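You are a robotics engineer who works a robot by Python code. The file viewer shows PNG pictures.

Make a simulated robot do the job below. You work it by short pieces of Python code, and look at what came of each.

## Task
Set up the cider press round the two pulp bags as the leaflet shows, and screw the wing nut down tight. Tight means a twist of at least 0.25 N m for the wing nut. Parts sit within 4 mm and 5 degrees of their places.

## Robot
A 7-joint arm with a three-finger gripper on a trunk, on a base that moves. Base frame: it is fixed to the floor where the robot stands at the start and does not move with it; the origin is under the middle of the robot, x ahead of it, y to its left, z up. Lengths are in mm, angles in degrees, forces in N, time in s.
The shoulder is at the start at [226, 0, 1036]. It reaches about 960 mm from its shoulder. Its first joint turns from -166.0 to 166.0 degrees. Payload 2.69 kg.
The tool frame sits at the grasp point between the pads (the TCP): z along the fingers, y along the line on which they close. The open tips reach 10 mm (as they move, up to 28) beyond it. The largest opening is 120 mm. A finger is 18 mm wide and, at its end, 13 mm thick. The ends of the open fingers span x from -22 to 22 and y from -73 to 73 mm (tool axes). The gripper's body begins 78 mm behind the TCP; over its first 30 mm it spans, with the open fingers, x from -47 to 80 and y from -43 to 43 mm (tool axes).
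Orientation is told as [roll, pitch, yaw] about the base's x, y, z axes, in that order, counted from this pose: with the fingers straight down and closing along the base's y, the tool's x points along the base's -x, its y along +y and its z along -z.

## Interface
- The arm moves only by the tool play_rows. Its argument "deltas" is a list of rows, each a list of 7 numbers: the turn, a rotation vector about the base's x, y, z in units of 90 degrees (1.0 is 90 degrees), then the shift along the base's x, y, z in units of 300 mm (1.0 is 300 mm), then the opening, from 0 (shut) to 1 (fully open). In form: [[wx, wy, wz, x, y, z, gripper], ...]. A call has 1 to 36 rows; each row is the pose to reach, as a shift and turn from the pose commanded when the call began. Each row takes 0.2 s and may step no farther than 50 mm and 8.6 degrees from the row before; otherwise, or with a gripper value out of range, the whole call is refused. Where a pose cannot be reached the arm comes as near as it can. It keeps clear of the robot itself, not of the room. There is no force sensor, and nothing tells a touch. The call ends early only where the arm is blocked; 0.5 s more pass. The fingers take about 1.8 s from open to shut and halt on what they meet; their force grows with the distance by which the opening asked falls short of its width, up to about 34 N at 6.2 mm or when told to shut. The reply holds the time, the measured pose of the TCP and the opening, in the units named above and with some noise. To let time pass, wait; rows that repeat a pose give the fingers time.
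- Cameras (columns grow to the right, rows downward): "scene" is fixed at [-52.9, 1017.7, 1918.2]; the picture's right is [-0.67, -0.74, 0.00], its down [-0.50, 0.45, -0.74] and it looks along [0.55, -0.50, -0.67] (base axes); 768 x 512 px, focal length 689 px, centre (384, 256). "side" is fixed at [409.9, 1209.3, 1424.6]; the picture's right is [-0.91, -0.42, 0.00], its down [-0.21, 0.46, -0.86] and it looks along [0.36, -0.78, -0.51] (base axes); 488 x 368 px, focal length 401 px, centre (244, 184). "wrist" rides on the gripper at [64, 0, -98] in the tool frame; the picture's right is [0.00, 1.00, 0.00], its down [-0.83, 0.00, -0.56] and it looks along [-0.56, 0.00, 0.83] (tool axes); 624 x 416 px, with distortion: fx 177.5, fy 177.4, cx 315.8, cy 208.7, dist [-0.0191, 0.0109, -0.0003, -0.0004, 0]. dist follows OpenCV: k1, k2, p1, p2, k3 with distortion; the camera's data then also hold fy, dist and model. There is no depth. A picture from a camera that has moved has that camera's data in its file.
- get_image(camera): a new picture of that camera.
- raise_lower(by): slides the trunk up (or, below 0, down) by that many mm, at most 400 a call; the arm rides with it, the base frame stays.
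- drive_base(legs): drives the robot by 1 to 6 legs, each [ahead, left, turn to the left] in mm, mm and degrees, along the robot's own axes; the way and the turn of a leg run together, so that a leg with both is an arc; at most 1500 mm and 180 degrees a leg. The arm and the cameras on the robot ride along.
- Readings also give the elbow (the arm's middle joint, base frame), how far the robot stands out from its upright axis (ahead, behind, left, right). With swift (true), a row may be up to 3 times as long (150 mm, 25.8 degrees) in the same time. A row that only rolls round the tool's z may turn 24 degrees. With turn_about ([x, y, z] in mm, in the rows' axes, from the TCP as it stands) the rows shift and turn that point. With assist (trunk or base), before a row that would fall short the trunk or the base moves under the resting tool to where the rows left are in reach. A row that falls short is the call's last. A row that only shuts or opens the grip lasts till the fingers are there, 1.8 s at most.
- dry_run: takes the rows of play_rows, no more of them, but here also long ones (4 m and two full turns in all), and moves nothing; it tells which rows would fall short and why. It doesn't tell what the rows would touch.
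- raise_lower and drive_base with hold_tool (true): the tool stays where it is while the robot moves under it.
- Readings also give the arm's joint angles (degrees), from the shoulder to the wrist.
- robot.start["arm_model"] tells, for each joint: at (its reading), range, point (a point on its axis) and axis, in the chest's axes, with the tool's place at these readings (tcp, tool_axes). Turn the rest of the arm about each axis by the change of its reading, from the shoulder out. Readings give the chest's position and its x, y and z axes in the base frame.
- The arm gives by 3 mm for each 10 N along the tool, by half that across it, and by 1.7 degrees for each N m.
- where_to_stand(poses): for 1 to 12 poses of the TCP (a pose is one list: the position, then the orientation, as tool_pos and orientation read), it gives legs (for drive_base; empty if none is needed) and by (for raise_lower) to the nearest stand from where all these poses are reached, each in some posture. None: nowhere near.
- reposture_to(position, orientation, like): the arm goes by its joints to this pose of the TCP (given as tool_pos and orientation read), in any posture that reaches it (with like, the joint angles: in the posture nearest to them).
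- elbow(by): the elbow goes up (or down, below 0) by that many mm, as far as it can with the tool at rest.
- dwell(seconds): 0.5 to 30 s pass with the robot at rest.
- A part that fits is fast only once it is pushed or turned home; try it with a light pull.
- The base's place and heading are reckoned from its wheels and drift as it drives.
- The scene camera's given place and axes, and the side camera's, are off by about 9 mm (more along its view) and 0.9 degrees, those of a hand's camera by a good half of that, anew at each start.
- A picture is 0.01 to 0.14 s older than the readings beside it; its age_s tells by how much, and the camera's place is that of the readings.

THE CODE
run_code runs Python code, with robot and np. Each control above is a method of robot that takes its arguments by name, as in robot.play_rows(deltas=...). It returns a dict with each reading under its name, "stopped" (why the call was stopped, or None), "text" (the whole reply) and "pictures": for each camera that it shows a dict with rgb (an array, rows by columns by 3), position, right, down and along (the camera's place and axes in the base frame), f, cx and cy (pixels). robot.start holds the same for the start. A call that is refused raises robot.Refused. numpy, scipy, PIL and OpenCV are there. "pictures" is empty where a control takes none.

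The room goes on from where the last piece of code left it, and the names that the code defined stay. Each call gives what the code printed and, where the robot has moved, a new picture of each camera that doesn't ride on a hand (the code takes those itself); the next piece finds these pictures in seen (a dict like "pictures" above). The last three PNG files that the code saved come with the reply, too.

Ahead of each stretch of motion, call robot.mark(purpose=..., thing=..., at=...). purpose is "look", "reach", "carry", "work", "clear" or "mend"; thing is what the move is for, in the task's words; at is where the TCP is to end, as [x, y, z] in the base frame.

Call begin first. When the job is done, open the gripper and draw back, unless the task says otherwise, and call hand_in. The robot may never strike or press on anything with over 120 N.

Request:
begin()

```text
The code runs in /workdir/runs/start0.
clock: 0.0
tool_pos: [525.2, -102.7, 1104.8]
orientation: [0.0, 0.0, 0.1]
width: 119.8
joint angles: [84.6, 110.8, -50.4, 116.6, -51.0, 111.9, -132.5]
elbow: [284.3, -324.7, 1184.7]
trunk travel left (down, up): [-613.0, 0.0]
robot x, y, heading: [-3.8, -0.3, -0.1]
stands out: [576.0, 306.0, 306.0, 399.0]
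chest position: [126.4, 1.0, 1035.5]
chest axes: [[1.0, 0.0, 0.0], [0.0, 1.0, 0.0], [0.0, 0.0, 1.0]]
at 0 s; pictures: scene, side
```

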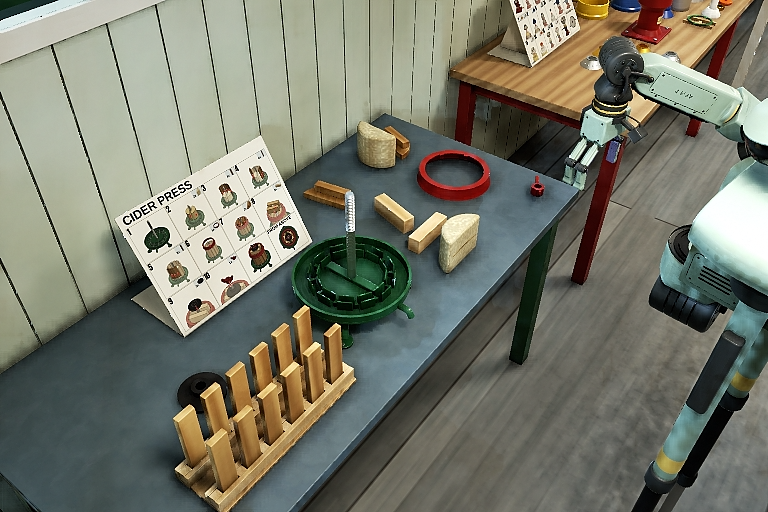

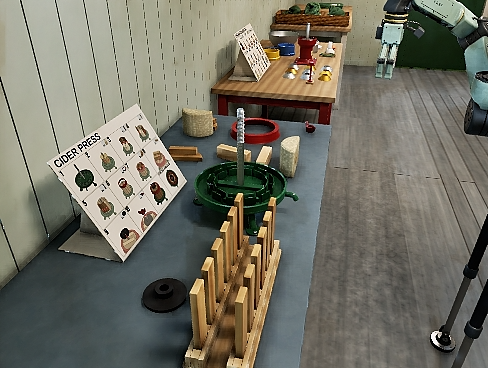

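```python
import numpy as np, cv2, json
from PIL import Image
print(robot.start.keys())
for k,v in robot.start.items():
    if k not in('pictures',): print(k, v)
P=robot.start['pictures']
for k,v in P.items():
    print(k,{a:b for a,b in v.items() if a!='rgb'})
def save(img,name,box=None,s=1):
    im=Image.fromarray(img)
    if box: im=im.crop(box)
    if s!=1: im=im.resize((int(im.width*s),int(im.height*s)),Image.LANCZOS)
    im.save(name)
save(P['scene']['rgb'],'leaf.png',(105,125,325,345),5)
w=robot.get_image(camera='wrist')
print(w.keys())
print({a:b for a,b in w['pictures']['wrist'].items() if a!='rgb'})
save(w['pictures']['wrist']['rgb'],'w.png',None,2)
save(P['scene']['rgb'],'parts.png',(280,100,600,360),4)
```

```text
dict_keys(['stopped', 'text', 'clock', 'tool_pos', 'orientation', 'width', 'joint angles', 'elbow', 'trunk travel left (down, up)', 'robot x, y, heading', 'stands out', 'chest position', 'chest axes', 'pictures', 'arm_model'])
stopped None
text clock: 0.0
tool_pos: [525.2, -102.7, 1104.8]
orientation: [0.0, 0.0, 0.1]
width: 119.8
joint angles: [84.6, 110.8, -50.4, 116.6, -51.0, 111.9, -132.5]
elbow: [284.3, -324.7, 1184.7]
trunk travel left (down, up): [-613.0, 0.0]
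robot x, y, heading: [-3.8, -0.3, -0.1]
stands out: [576.0, 306.0, 306.0, 399.0]
chest position: [126.4, 1.0, 1035.5]
chest axes: [[1.0, 0.0, 0.0], [0.0, 1.0, 0.0], [0.0, 0.0, 1.0]]
clock 0.0
tool_pos [525.2, -102.7, 1104.8]
orientation [0.0, 0.0, 0.1]
width 119.8
joint angles [84.6, 110.8, -50.4, 116.6, -51.0, 111.9, -132.5]
elbow [284.3, -324.7, 1184.7]
trunk travel left (down, up) [-613.0, 0.0]
robot x, y, heading [-3.8, -0.3, -0.1]
stands out [576.0, 306.0, 306.0, 399.0]
chest position [126.4, 1.0, 1035.5]
chest axes [[1.0, 0.0, 0.0], [0.0, 1.0, 0.0], [0.0, 0.0, 1.0]]
arm_model {'at': [84.57, 110.81, -50.44, 116.6, -50.97, 111.91, -132.53], 'range': [[-164.0, 164.0], [-66.0, 124.0], [-147.0, 147.0], [2.0, 147.0], [-164.0, 164.0], [-115.0, 115.0], [-172.0, 172.0]], 'point': [[100.0, 0.0, 100.0], [100.0, 0.0, 0.0], [109.5, -100.5, 38.4], [158.1, -324.5, 148.9], [245.0, -270.4, 212.5], [398.6, -103.2, 303.8], [398.6, -103.1, 233.8]], 'axis': [[0.0, 0.0, -1.0], [-0.9955, -0.0946, 0.0], [0.0884, -0.9306, 0.3552], [-0.6599, 0.2124, 0.7207], [0.6276, 0.6833, 0.3732], [-0.7365, 0.6764, 0.0001], [0.0, 0.0001, -1.0]], 'slides': [False, False, False, False, False, False, False], 'tcp': [398.6, -103.1, 68.4], 'tool_axes': [[-1.0, 0.0006, 0.0], [0.0006, 1.0, 0.0001], [0.0, 0.0001, -1.0]]}
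scene {'position': array([ -52.9, 1017.7, 1918.2]), 'right': array([-0.6741, -0.7387,  0.    ]), 'down': array([-0.497 ,  0.4535, -0.7398]), 'along': array([ 0.5465, -0.4987, -0.6728]), 'f': 688.6, 'cx': 384.0, 'cy': 256.0, 'age_s': 0.114}
wrist {'position': array([ 459.9, -104.6, 1204.3]), 'right': array([-0.004 ,  1.    , -0.0011]), 'down': array([0.8303, 0.0039, 0.5572]), 'along': array([ 0.5572,  0.0013, -0.8303]), 'f': 177.5, 'cx': 315.8, 'cy': 208.7, 'fy': 177.4, 'dist': array([-0.0191,  0.0109, -0.0003, -0.0004,  0.    ]), 'model': 'radial', 'age_s': 0.034}
side {'position': array([ 409.9, 1209.3, 1424.6]), 'right': array([-0.9069, -0.4214,  0.    ]), 'down': array([-0.2133,  0.459 , -0.8625]), 'along': array([ 0.3635, -0.7822, -0.5061]), 'f': 401.3, 'cx': 244.0, 'cy': 184.0, 'age_s': 0.116}
dict_keys(['stopped', 'text', 'taken', 'pictures'])
{'position': array([ 459.9, -104.6, 1204.3]), 'right': array([-0.004 ,  1.    , -0.0011]), 'down': array([0.8303, 0.0039, 0.5572]), 'along': array([ 0.5572,  0.0013, -0.8303]), 'f': 177.5, 'cx': 315.8, 'cy': 208.7, 'fy': 177.4, 'dist': array([-0.0191,  0.0109, -0.0003, -0.0004,  0.    ]), 'model': 'radial', 'age_s': 0.034}
at 0 s; pictures: leaf.png, w.png, parts.png
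```

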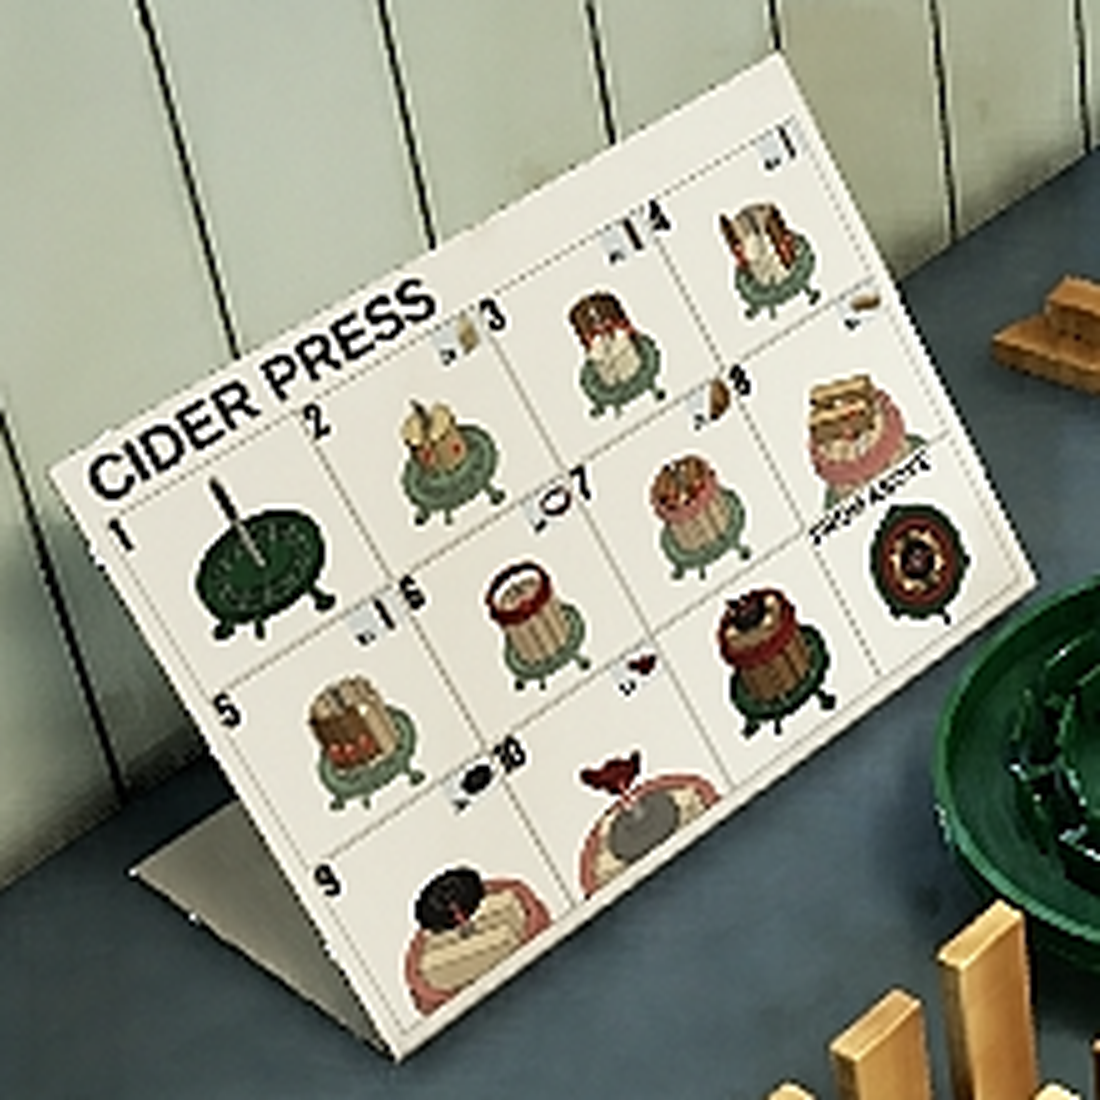

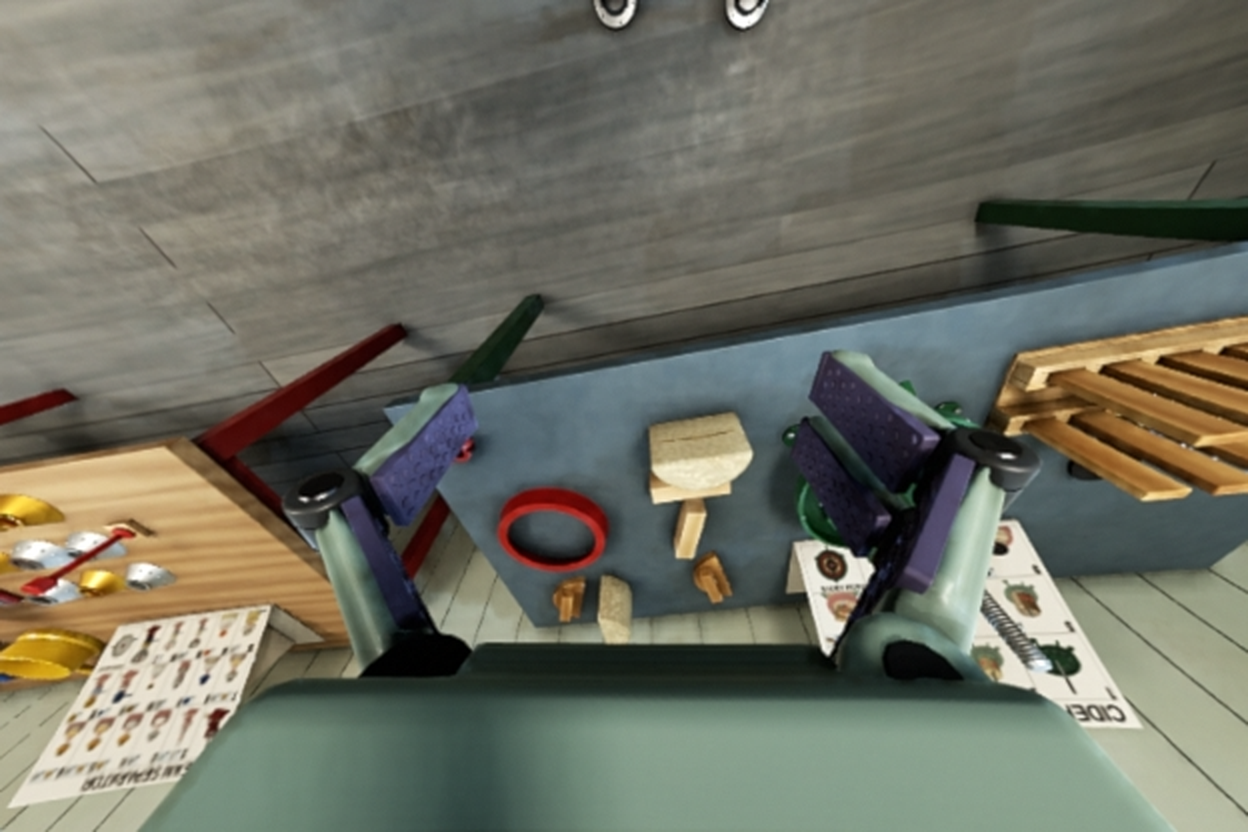

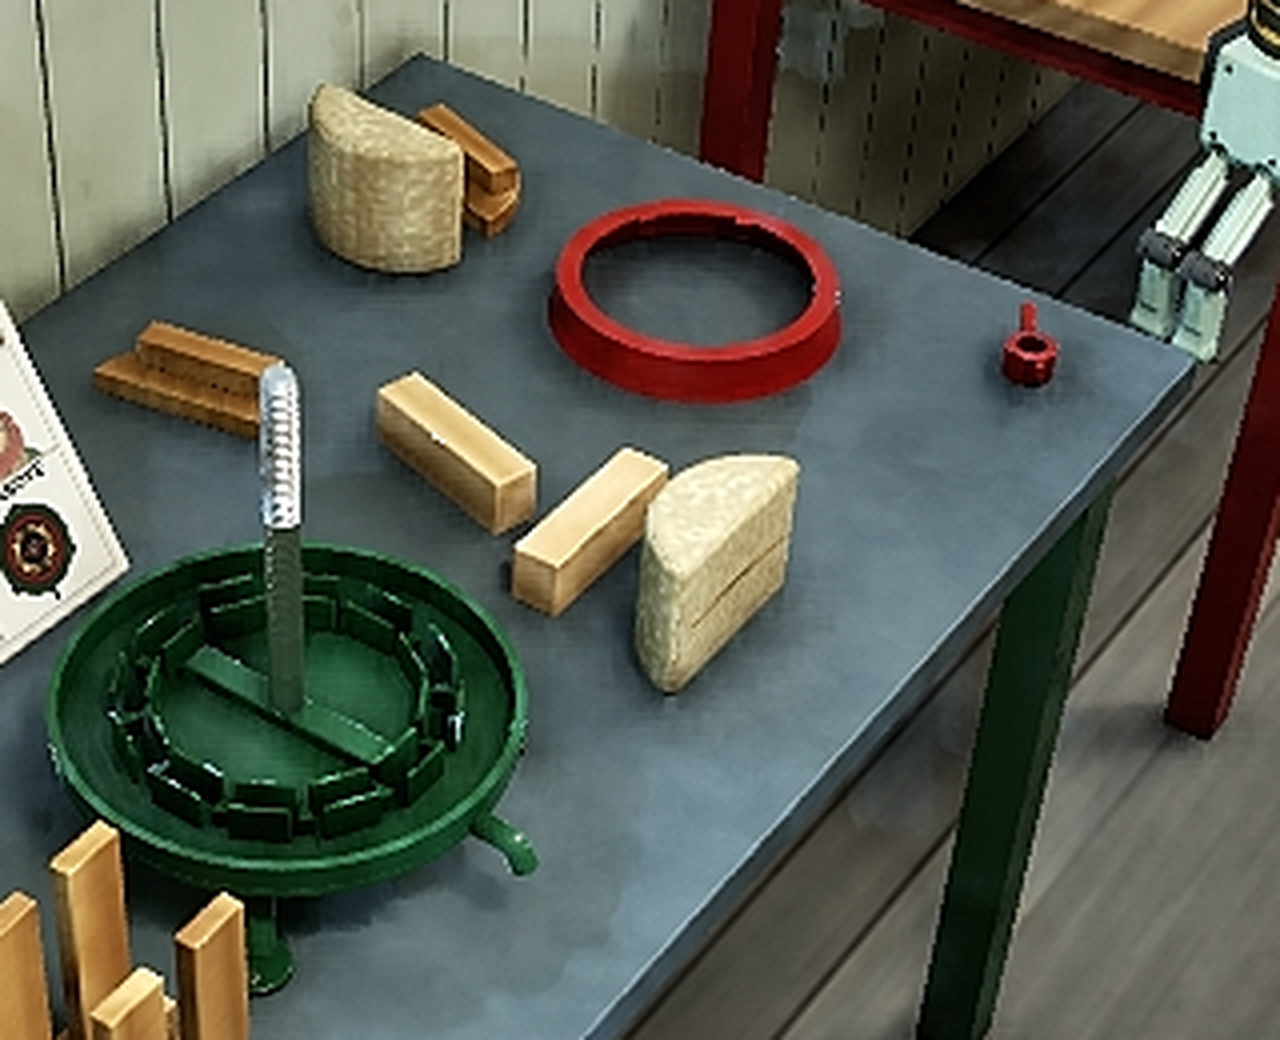

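```python
def grab(cam,n=1):
    ims=[]
    for i in range(n):
        r=robot.get_image(camera=cam); p=r['pictures'][cam]; ims.append(p['rgb'].astype(np.float32))
    p=dict(p); p['rgb']=np.clip(np.mean(ims,0)+.5,0,255).astype(np.uint8); p['std']=np.std(ims,0).mean()
    return p
S0=grab('scene',10); D0=grab('side',10); W0=grab('wrist',6)
print(S0['std'],D0['std'],W0['std'])
src=np.float32([[105+48/5,125+468/5],[105+779/5,125+52/5],[105+1037/5,125+580/5],[105+399/5,125+1063/5]])-0.5
dst=np.float32([[0,0],[1500,0],[1500,1200],[0,1200]])
H=cv2.getPerspectiveTransform(src,dst)
L=cv2.warpPerspective(S0['rgb'],H,(1500,1200),flags=cv2.INTER_CUBIC)
save(L,'leafr.png')
save(D0['rgb'],'side.png',(30,90,350,368),4)
save(S0['rgb'],'rack.png',(160,280,400,512),5)
```

```text
0.6982087 0.6909232 5.5438724
at 0 s; pictures: leafr.png, side.png, rack.png
```

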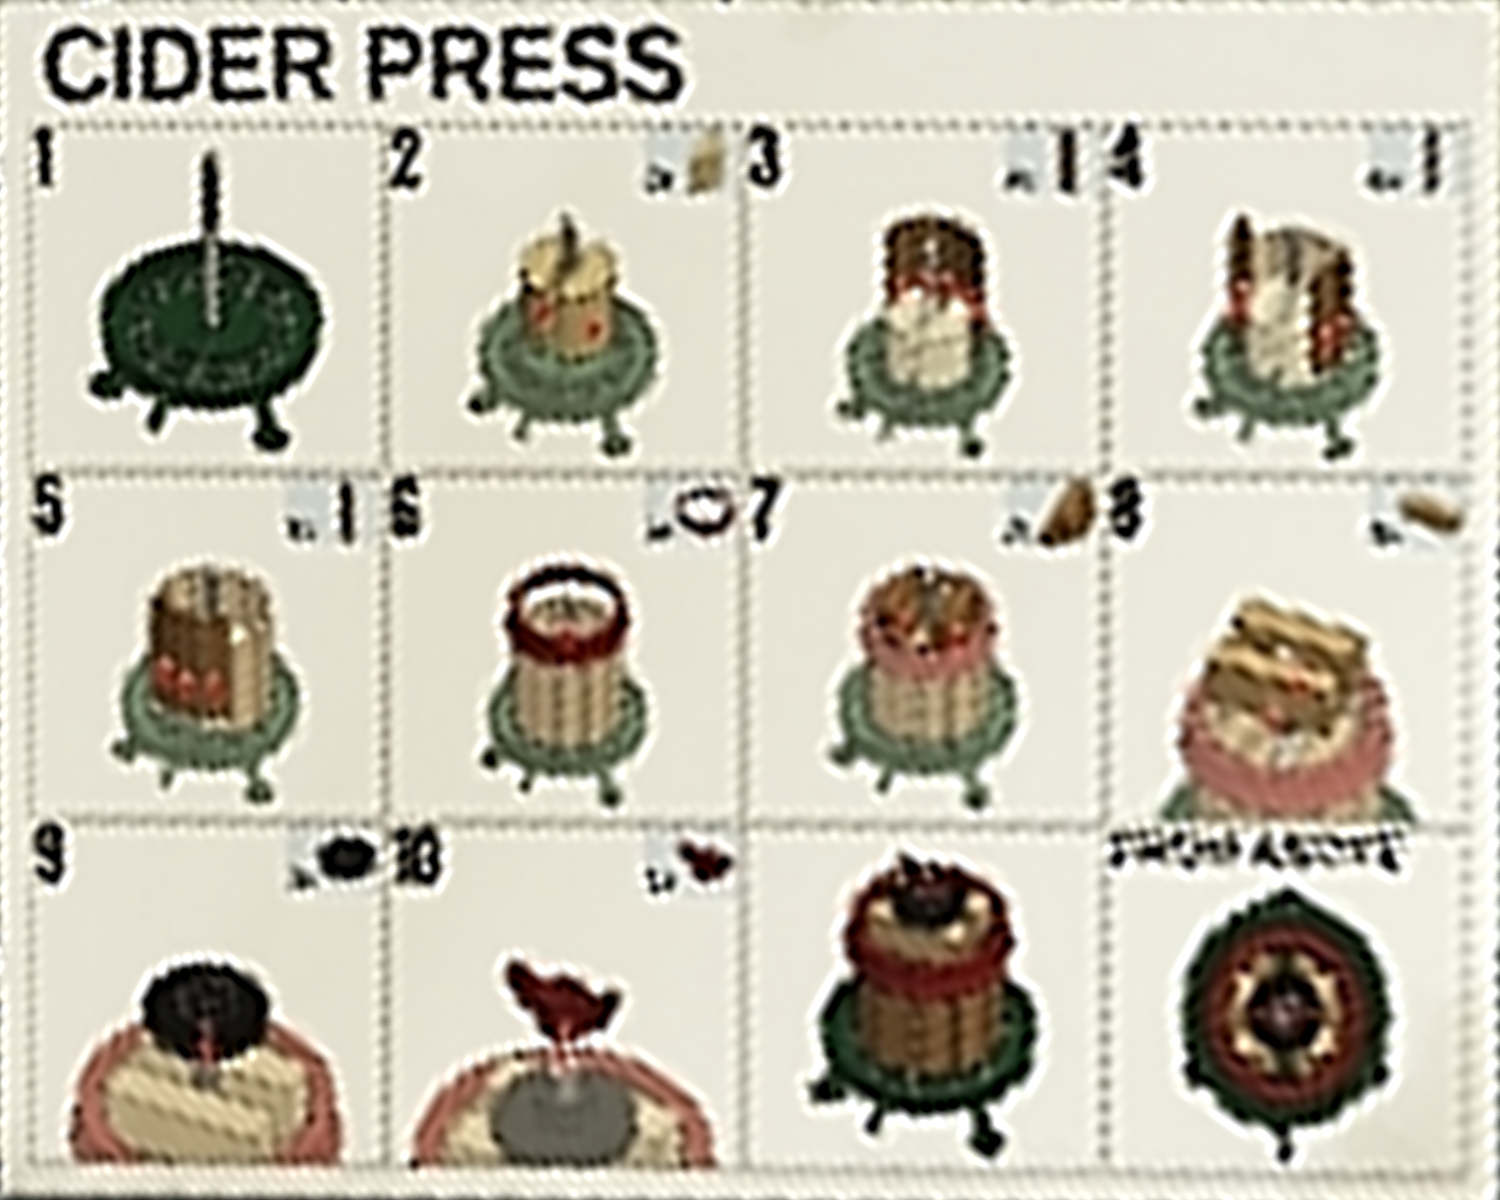

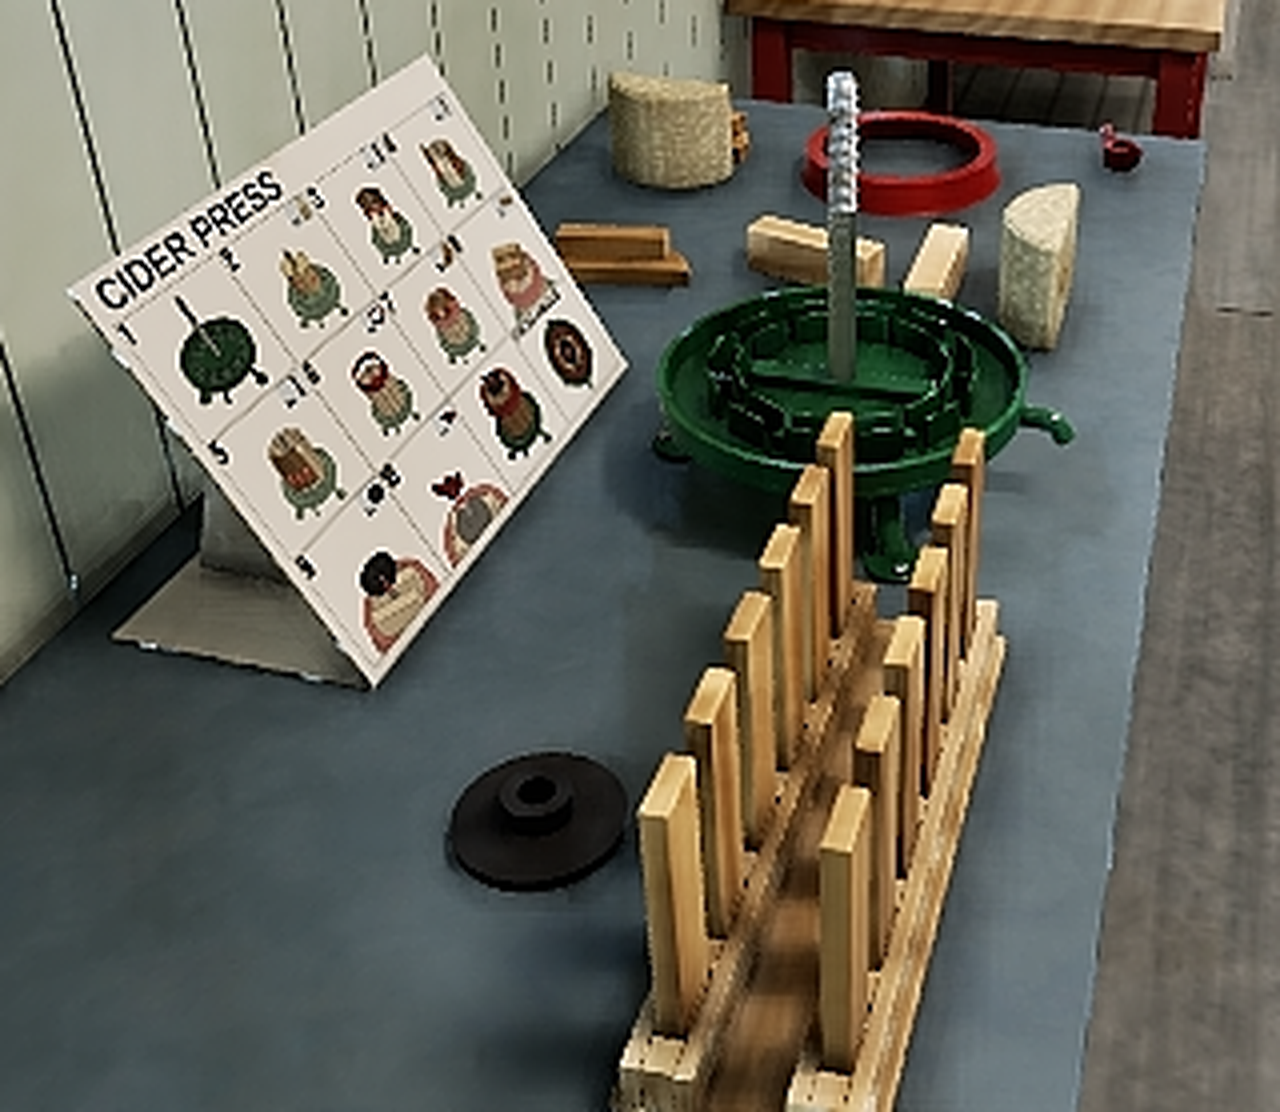

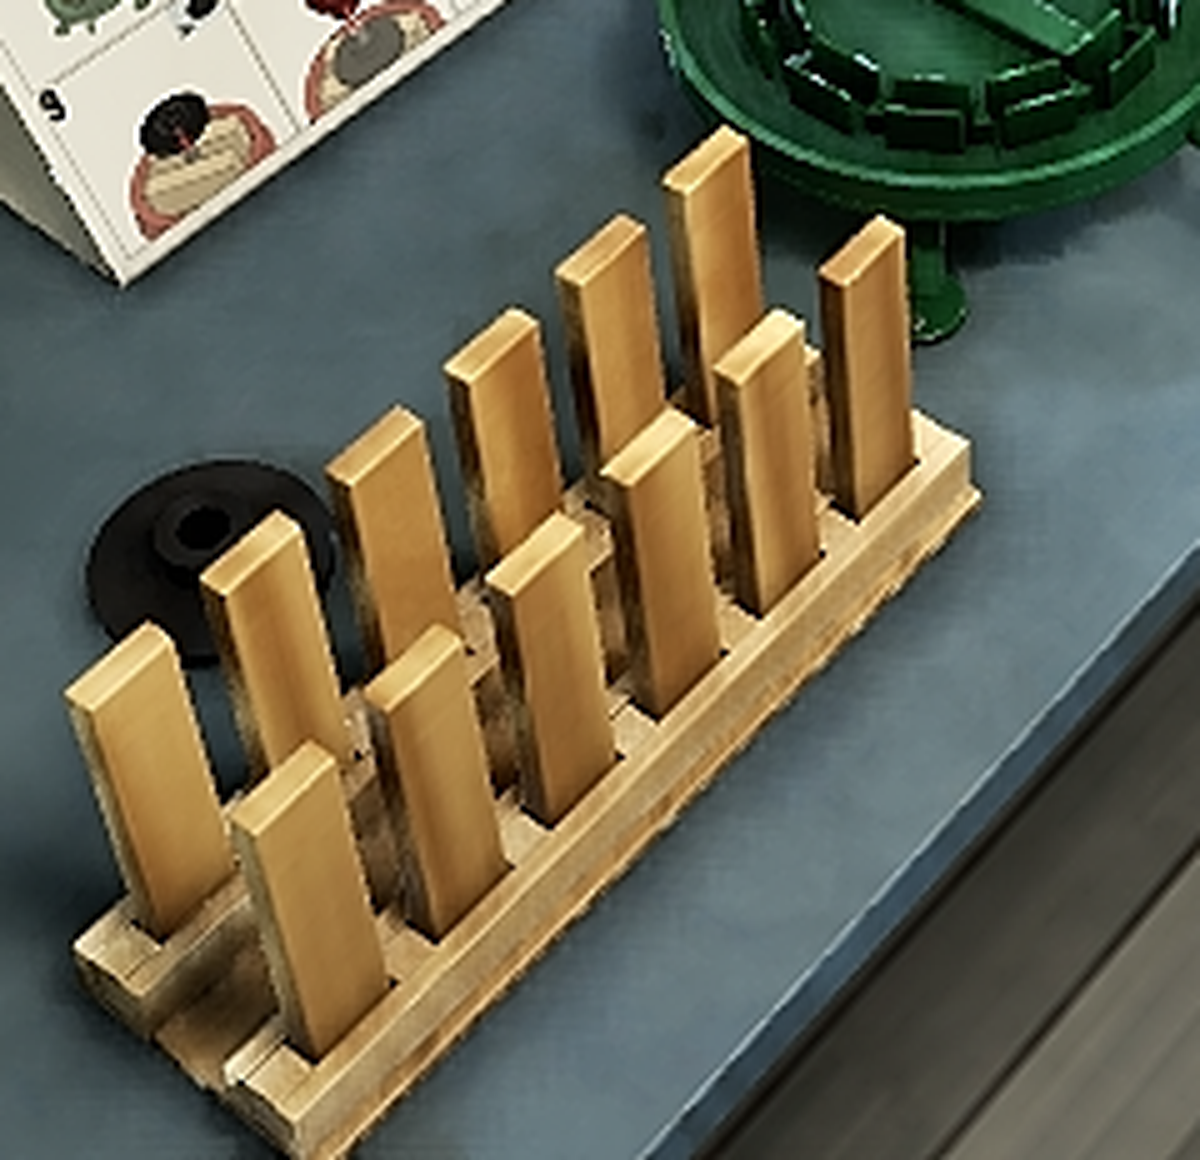

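```python
from scipy.spatial.transform import Rotation as Rot
from scipy.optimize import least_squares
np.set_printoptions(precision=1,suppress=True,linewidth=160)
def camR(c): return np.array([c['right'],c['down'],c['along']],float)
def proj(c,X):
    X=np.atleast_2d(np.asarray(X,float)); q=(X-c['position'])@camR(c).T
    x=q[:,0]/q[:,2]; y=q[:,1]/q[:,2]
    if 'dist' in c:
        k1,k2,p1,p2,k3=c['dist']; r2=x*x+y*y; f=1+k1*r2+k2*r2*r2
        x,y=x*f+2*p1*x*y+p2*(r2+2*x*x), y*f+p1*(r2+2*y*y)+2*p2*x*y
    return np.stack([c['f']*x+c['cx'],c.get('fy',c['f'])*y+c['cy']],1)
def ray(c,uv):
    u,v=uv; x=(u-c['cx'])/c['f']; y=(v-c['cy'])/c.get('fy',c['f'])
    if 'dist' in c:
        k1,k2,p1,p2,k3=c['dist']; xd,yd=x,y
        for i in range(30):
            r2=x*x+y*y; f=1+k1*r2+k2*r2*r2
            x,y=(xd-(2*p1*x*y+p2*(r2+2*x*x)))/f,(yd-(p1*(r2+2*y*y)+2*p2*x*y))/f
    d=camR(c).T@np.array([x,y,1.]); return d/np.linalg.norm(d)
def atz(c,uv,z):
    d=ray(c,uv); return c['position']+d*(z-c['position'][2])/d[2]
def tri(obs):
    A=np.zeros((3,3)); b=np.zeros(3)
    for c,uv in obs:
        d=ray(c,uv); M=np.eye(3)-np.outer(d,d); A+=M; b+=M@c['position']
    X=np.linalg.solve(A,b)
    return X,[np.round(proj(c,X)[0]-uv,1) for c,uv in obs]
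sp=lambda x,y:(280+x/4,100+y/4)
sr=lambda x,y:(160+x/5,280+y/5)
dd=lambda x,y:(30+x/4,90+y/4)
ww=lambda x,y:(x/2,y/2)
pts={'spindle top':[(S0,sp(279,368)),(D0,dd(842,75)),(W0,ww(1043,667))],
'spindle base':[(S0,sp(288,705)),(D0,dd(843,375))],
'tab corner FR':[(S0,sp(1200,362)),(D0,dd(1203,143)),(W0,ww(385,408))],
'tab corner BR':[(S0,sp(420,53)),(W0,ww(535,627))],
'leaf BL':[(S0,(105+399/5,125+1063/5)),(D0,dd(374,688)),(W0,ww(1018,520))],
'leaf TL':[(S0,(105+48/5,125+468/5)),(D0,dd(68,290)),(W0,ww(1141,727))],
'leaf BR':[(S0,(105+1037/5,125+580/5)),(D0,dd(630,365)),(W0,ww(794,542))],
'leaf TR':[(S0,(105+779/5,125+52/5)),(D0,dd(427,55))],
'stave b1':[(S0,sr(706,160)),(D0,dd(835,428))],
'stave f1':[(S0,sr(862,250)),(D0,dd(968,447))],
'stave b6':[(S0,sr(115,668)),(D0,dd(668,788))],
'stave f6':[(S0,sr(283,790)),(D0,dd(845,820))],
'plate':[(S0,sr(205,525)),(D0,dd(537,793))],
'nut':[(S0,sp(1032,345)),(D0,dd(1123,147))],
'ring':[(S0,sp(697,280)),(D0,dd(902,147)),(W0,ww(553,537))],
'spout':[(S0,sp(525,865)),(D0,dd(1066,435))],
}
for k,o in pts.items(): print(k,*tri(o))
```

```text
spindle top [ 846.3  292.6 1055.2] [array([ 0.4, -2. ]), array([-0.1,  1.5]), array([1.2, 0.2])]
spindle base [831.7 313.  838.1] [array([-1.4, -2.7]), array([1.6, 1.8])]
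tab corner FR [ 762.3 -495.5  723.5] [array([-0.7, -5.8]), array([1.4, 2.4]), array([ 1.5, -1. ])]
tab corner BR [1444.  -354.1  729. ] [array([ 0.3, -2.7]), array([ 0.9, -1.7])]
leaf BL [1003.1  651.3  747.3] [array([ 2.9, -3.6]), array([-1.6,  3.3]), array([ 1.2, -0. ])]
leaf TL [1153.1  672.9 1007.5] [array([ 3.1, -1.7]), array([-2.6,  1.5]), array([1.5, 0.1])]
leaf BR [1075.   234.6  744.1] [array([ 1.9, -3. ]), array([-0.8,  2.1]), array([ 0.8, -0.2])]
leaf TR [1204.2  275.3 1014.4] [array([-0.4, -0.5]), array([0.4, 0.3])]
stave b1 [742.2 514.6 933.9] [array([-1.2, -2.4]), array([1.5, 1.7])]
stave f1 [667.7 496.8 930.4] [array([-1.2, -2.7]), array([1.6, 1.9])]
stave b6 [676.9 809.9 948.6] [array([-0.8, -2.4]), array([1.5, 2. ])]
stave f6 [605.4 791.  941.5] [array([-1. , -3.7]), array([2.1, 3.2])]
plate [822.5 717.2 801.1] [array([-0.7, -1.7]), array([1. , 1.4])]
nut [ 819.3 -360.4  763.6] [array([-1.4, -2.7]), array([1.3, 1.5])]
ring [1032.  -250.9  765.1] [array([ 0.5, -4. ]), array([0.5, 2. ]), array([ 0.9, -0.3])]
spout [673.1 278.3 808.5] [array([-1.4, -3.4]), array([1.8, 2.2])]
at 0 s; pictures: none, as the robot has not moved
```

```python
def crop(img,box,s,grid=True,gam=1.0,name=None,step=10):
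    x0,y0,x1,y1=box
    M=np.float32([[s,0,-x0*s+(s-1)/2],[0,s,-y0*s+(s-1)/2]])
    im=cv2.warpAffine(img,M,(int((x1-x0)*s),int((y1-y0)*s)),flags=cv2.INTER_CUBIC)
    if gam!=1: im=(255*(im/255.)**gam).astype(np.uint8)
    im=np.ascontiguousarray(im)
    if grid:
        for x in range(-(-x0//step)*step,x1,step):
            X=int((x-x0)*s); cv2.line(im,(X,0),(X,8),(255,255,0),1); cv2.putText(im,str(x),(X+1,20),0,0.38,(255,255,0),1)
        for y in range(-(-y0//step)*step,y1,step):
            Y=int((y-y0)*s); cv2.line(im,(0,Y),(8,Y),(255,255,0),1); cv2.putText(im,str(y),(10,Y+4),0,0.38,(255,255,0),1)
    if name: Image.fromarray(im).save(name)
    return im
a=crop(S0['rgb'],(545,25,675,200),6); b=crop(D0['rgb'],(360,0,450,88),8)
b=np.pad(b,((0,a.shape[0]-b.shape[0]),(0,0),(0,0)))
save(np.hstack([a,b]),'g.png')
crop(S0['rgb'],(285,185,425,355),8,gam=0.7,name='press.png')
crop(S0['rgb'],(560,100,768,512),3,gam=0.7,name='rob.png',step=20)
```

```text
at 0 s; pictures: g.png, press.png, rob.png
```

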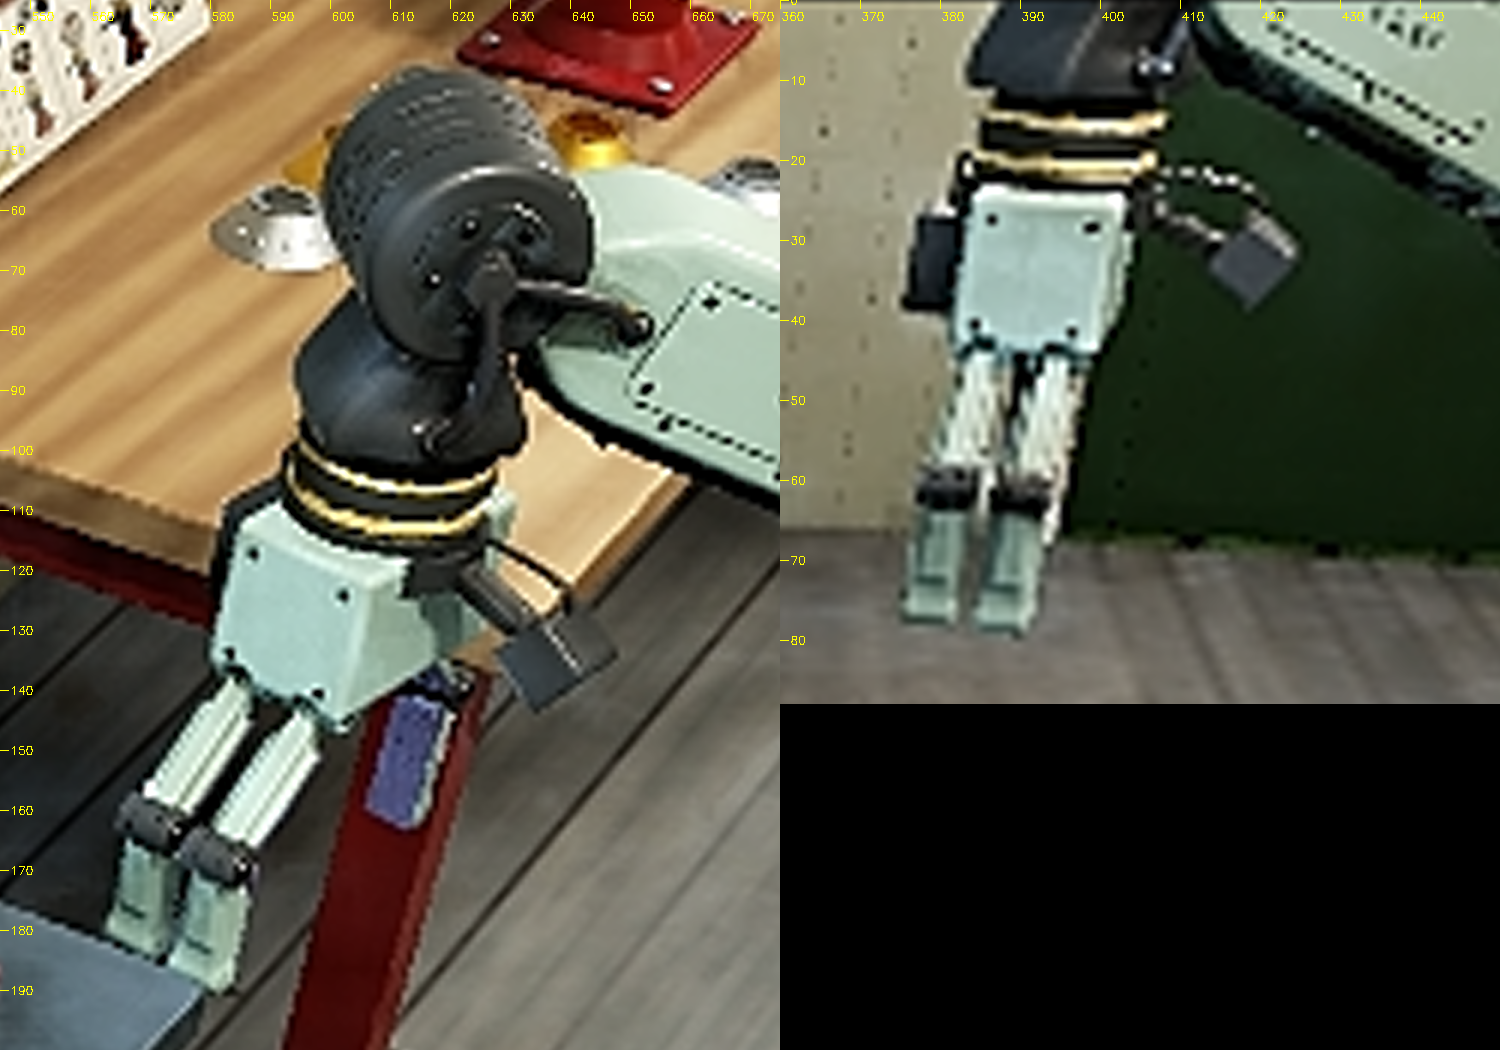

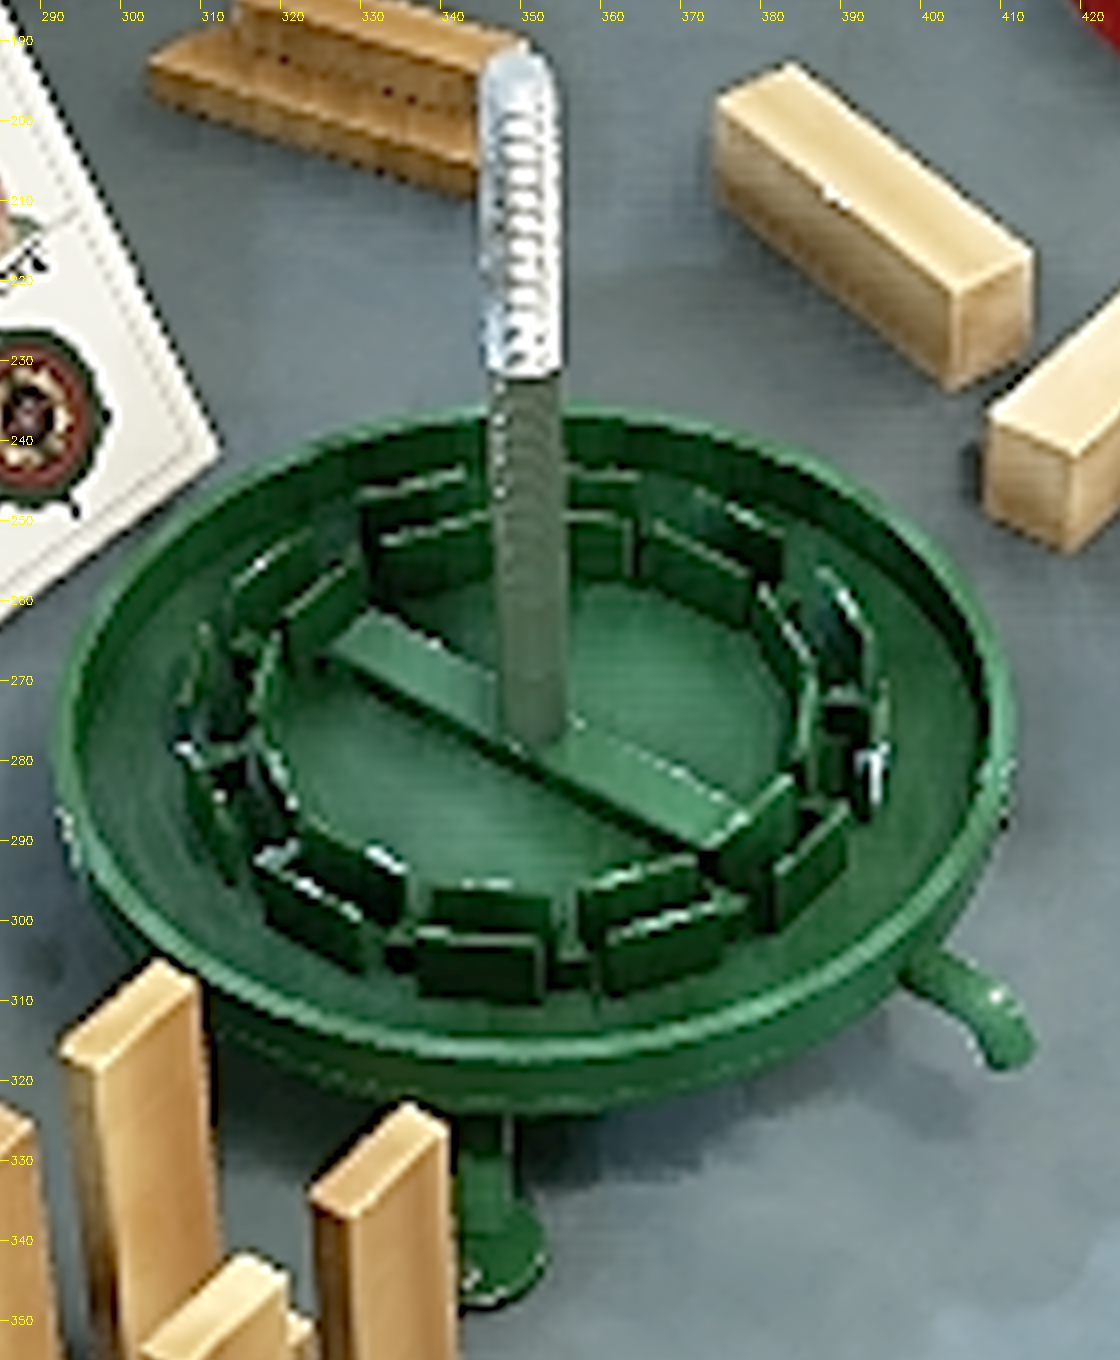

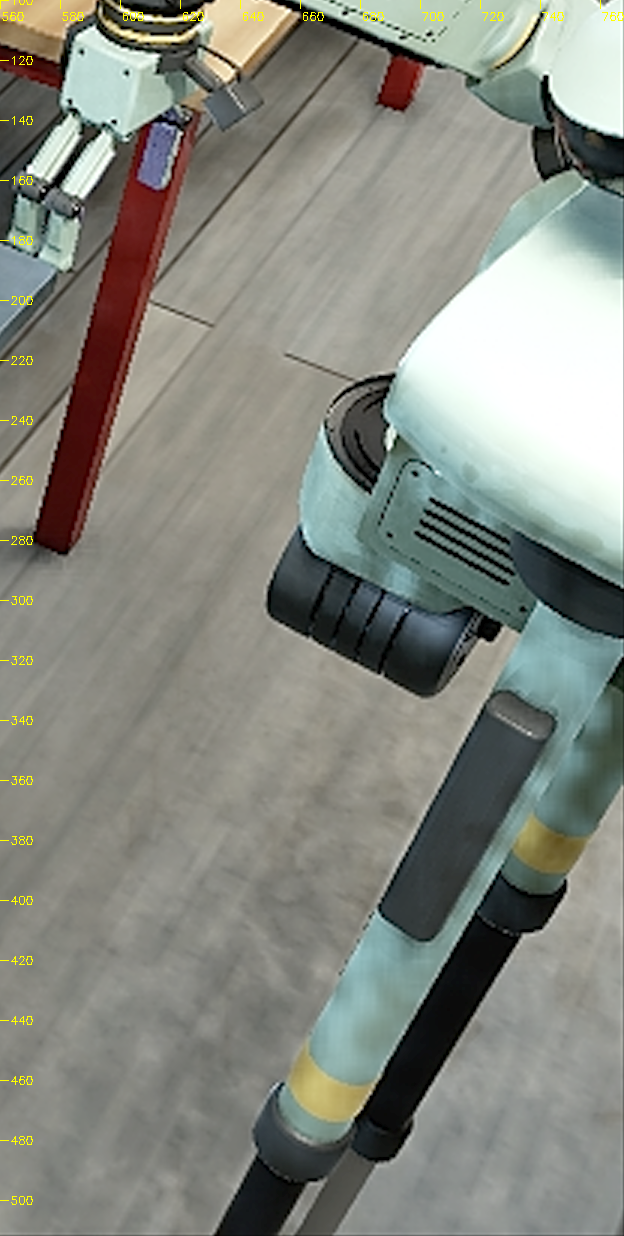

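```python
crop(S0['rgb'],(295,105,505,285),7,name='a.png')
crop(D0['rgb'],(160,100,340,240),8,gam=0.8,name='b.png')
crop(W0['rgb'],(180,170,440,330),6,name='c.png')
```

```text
at 0 s; pictures: a.png, b.png, c.png
```

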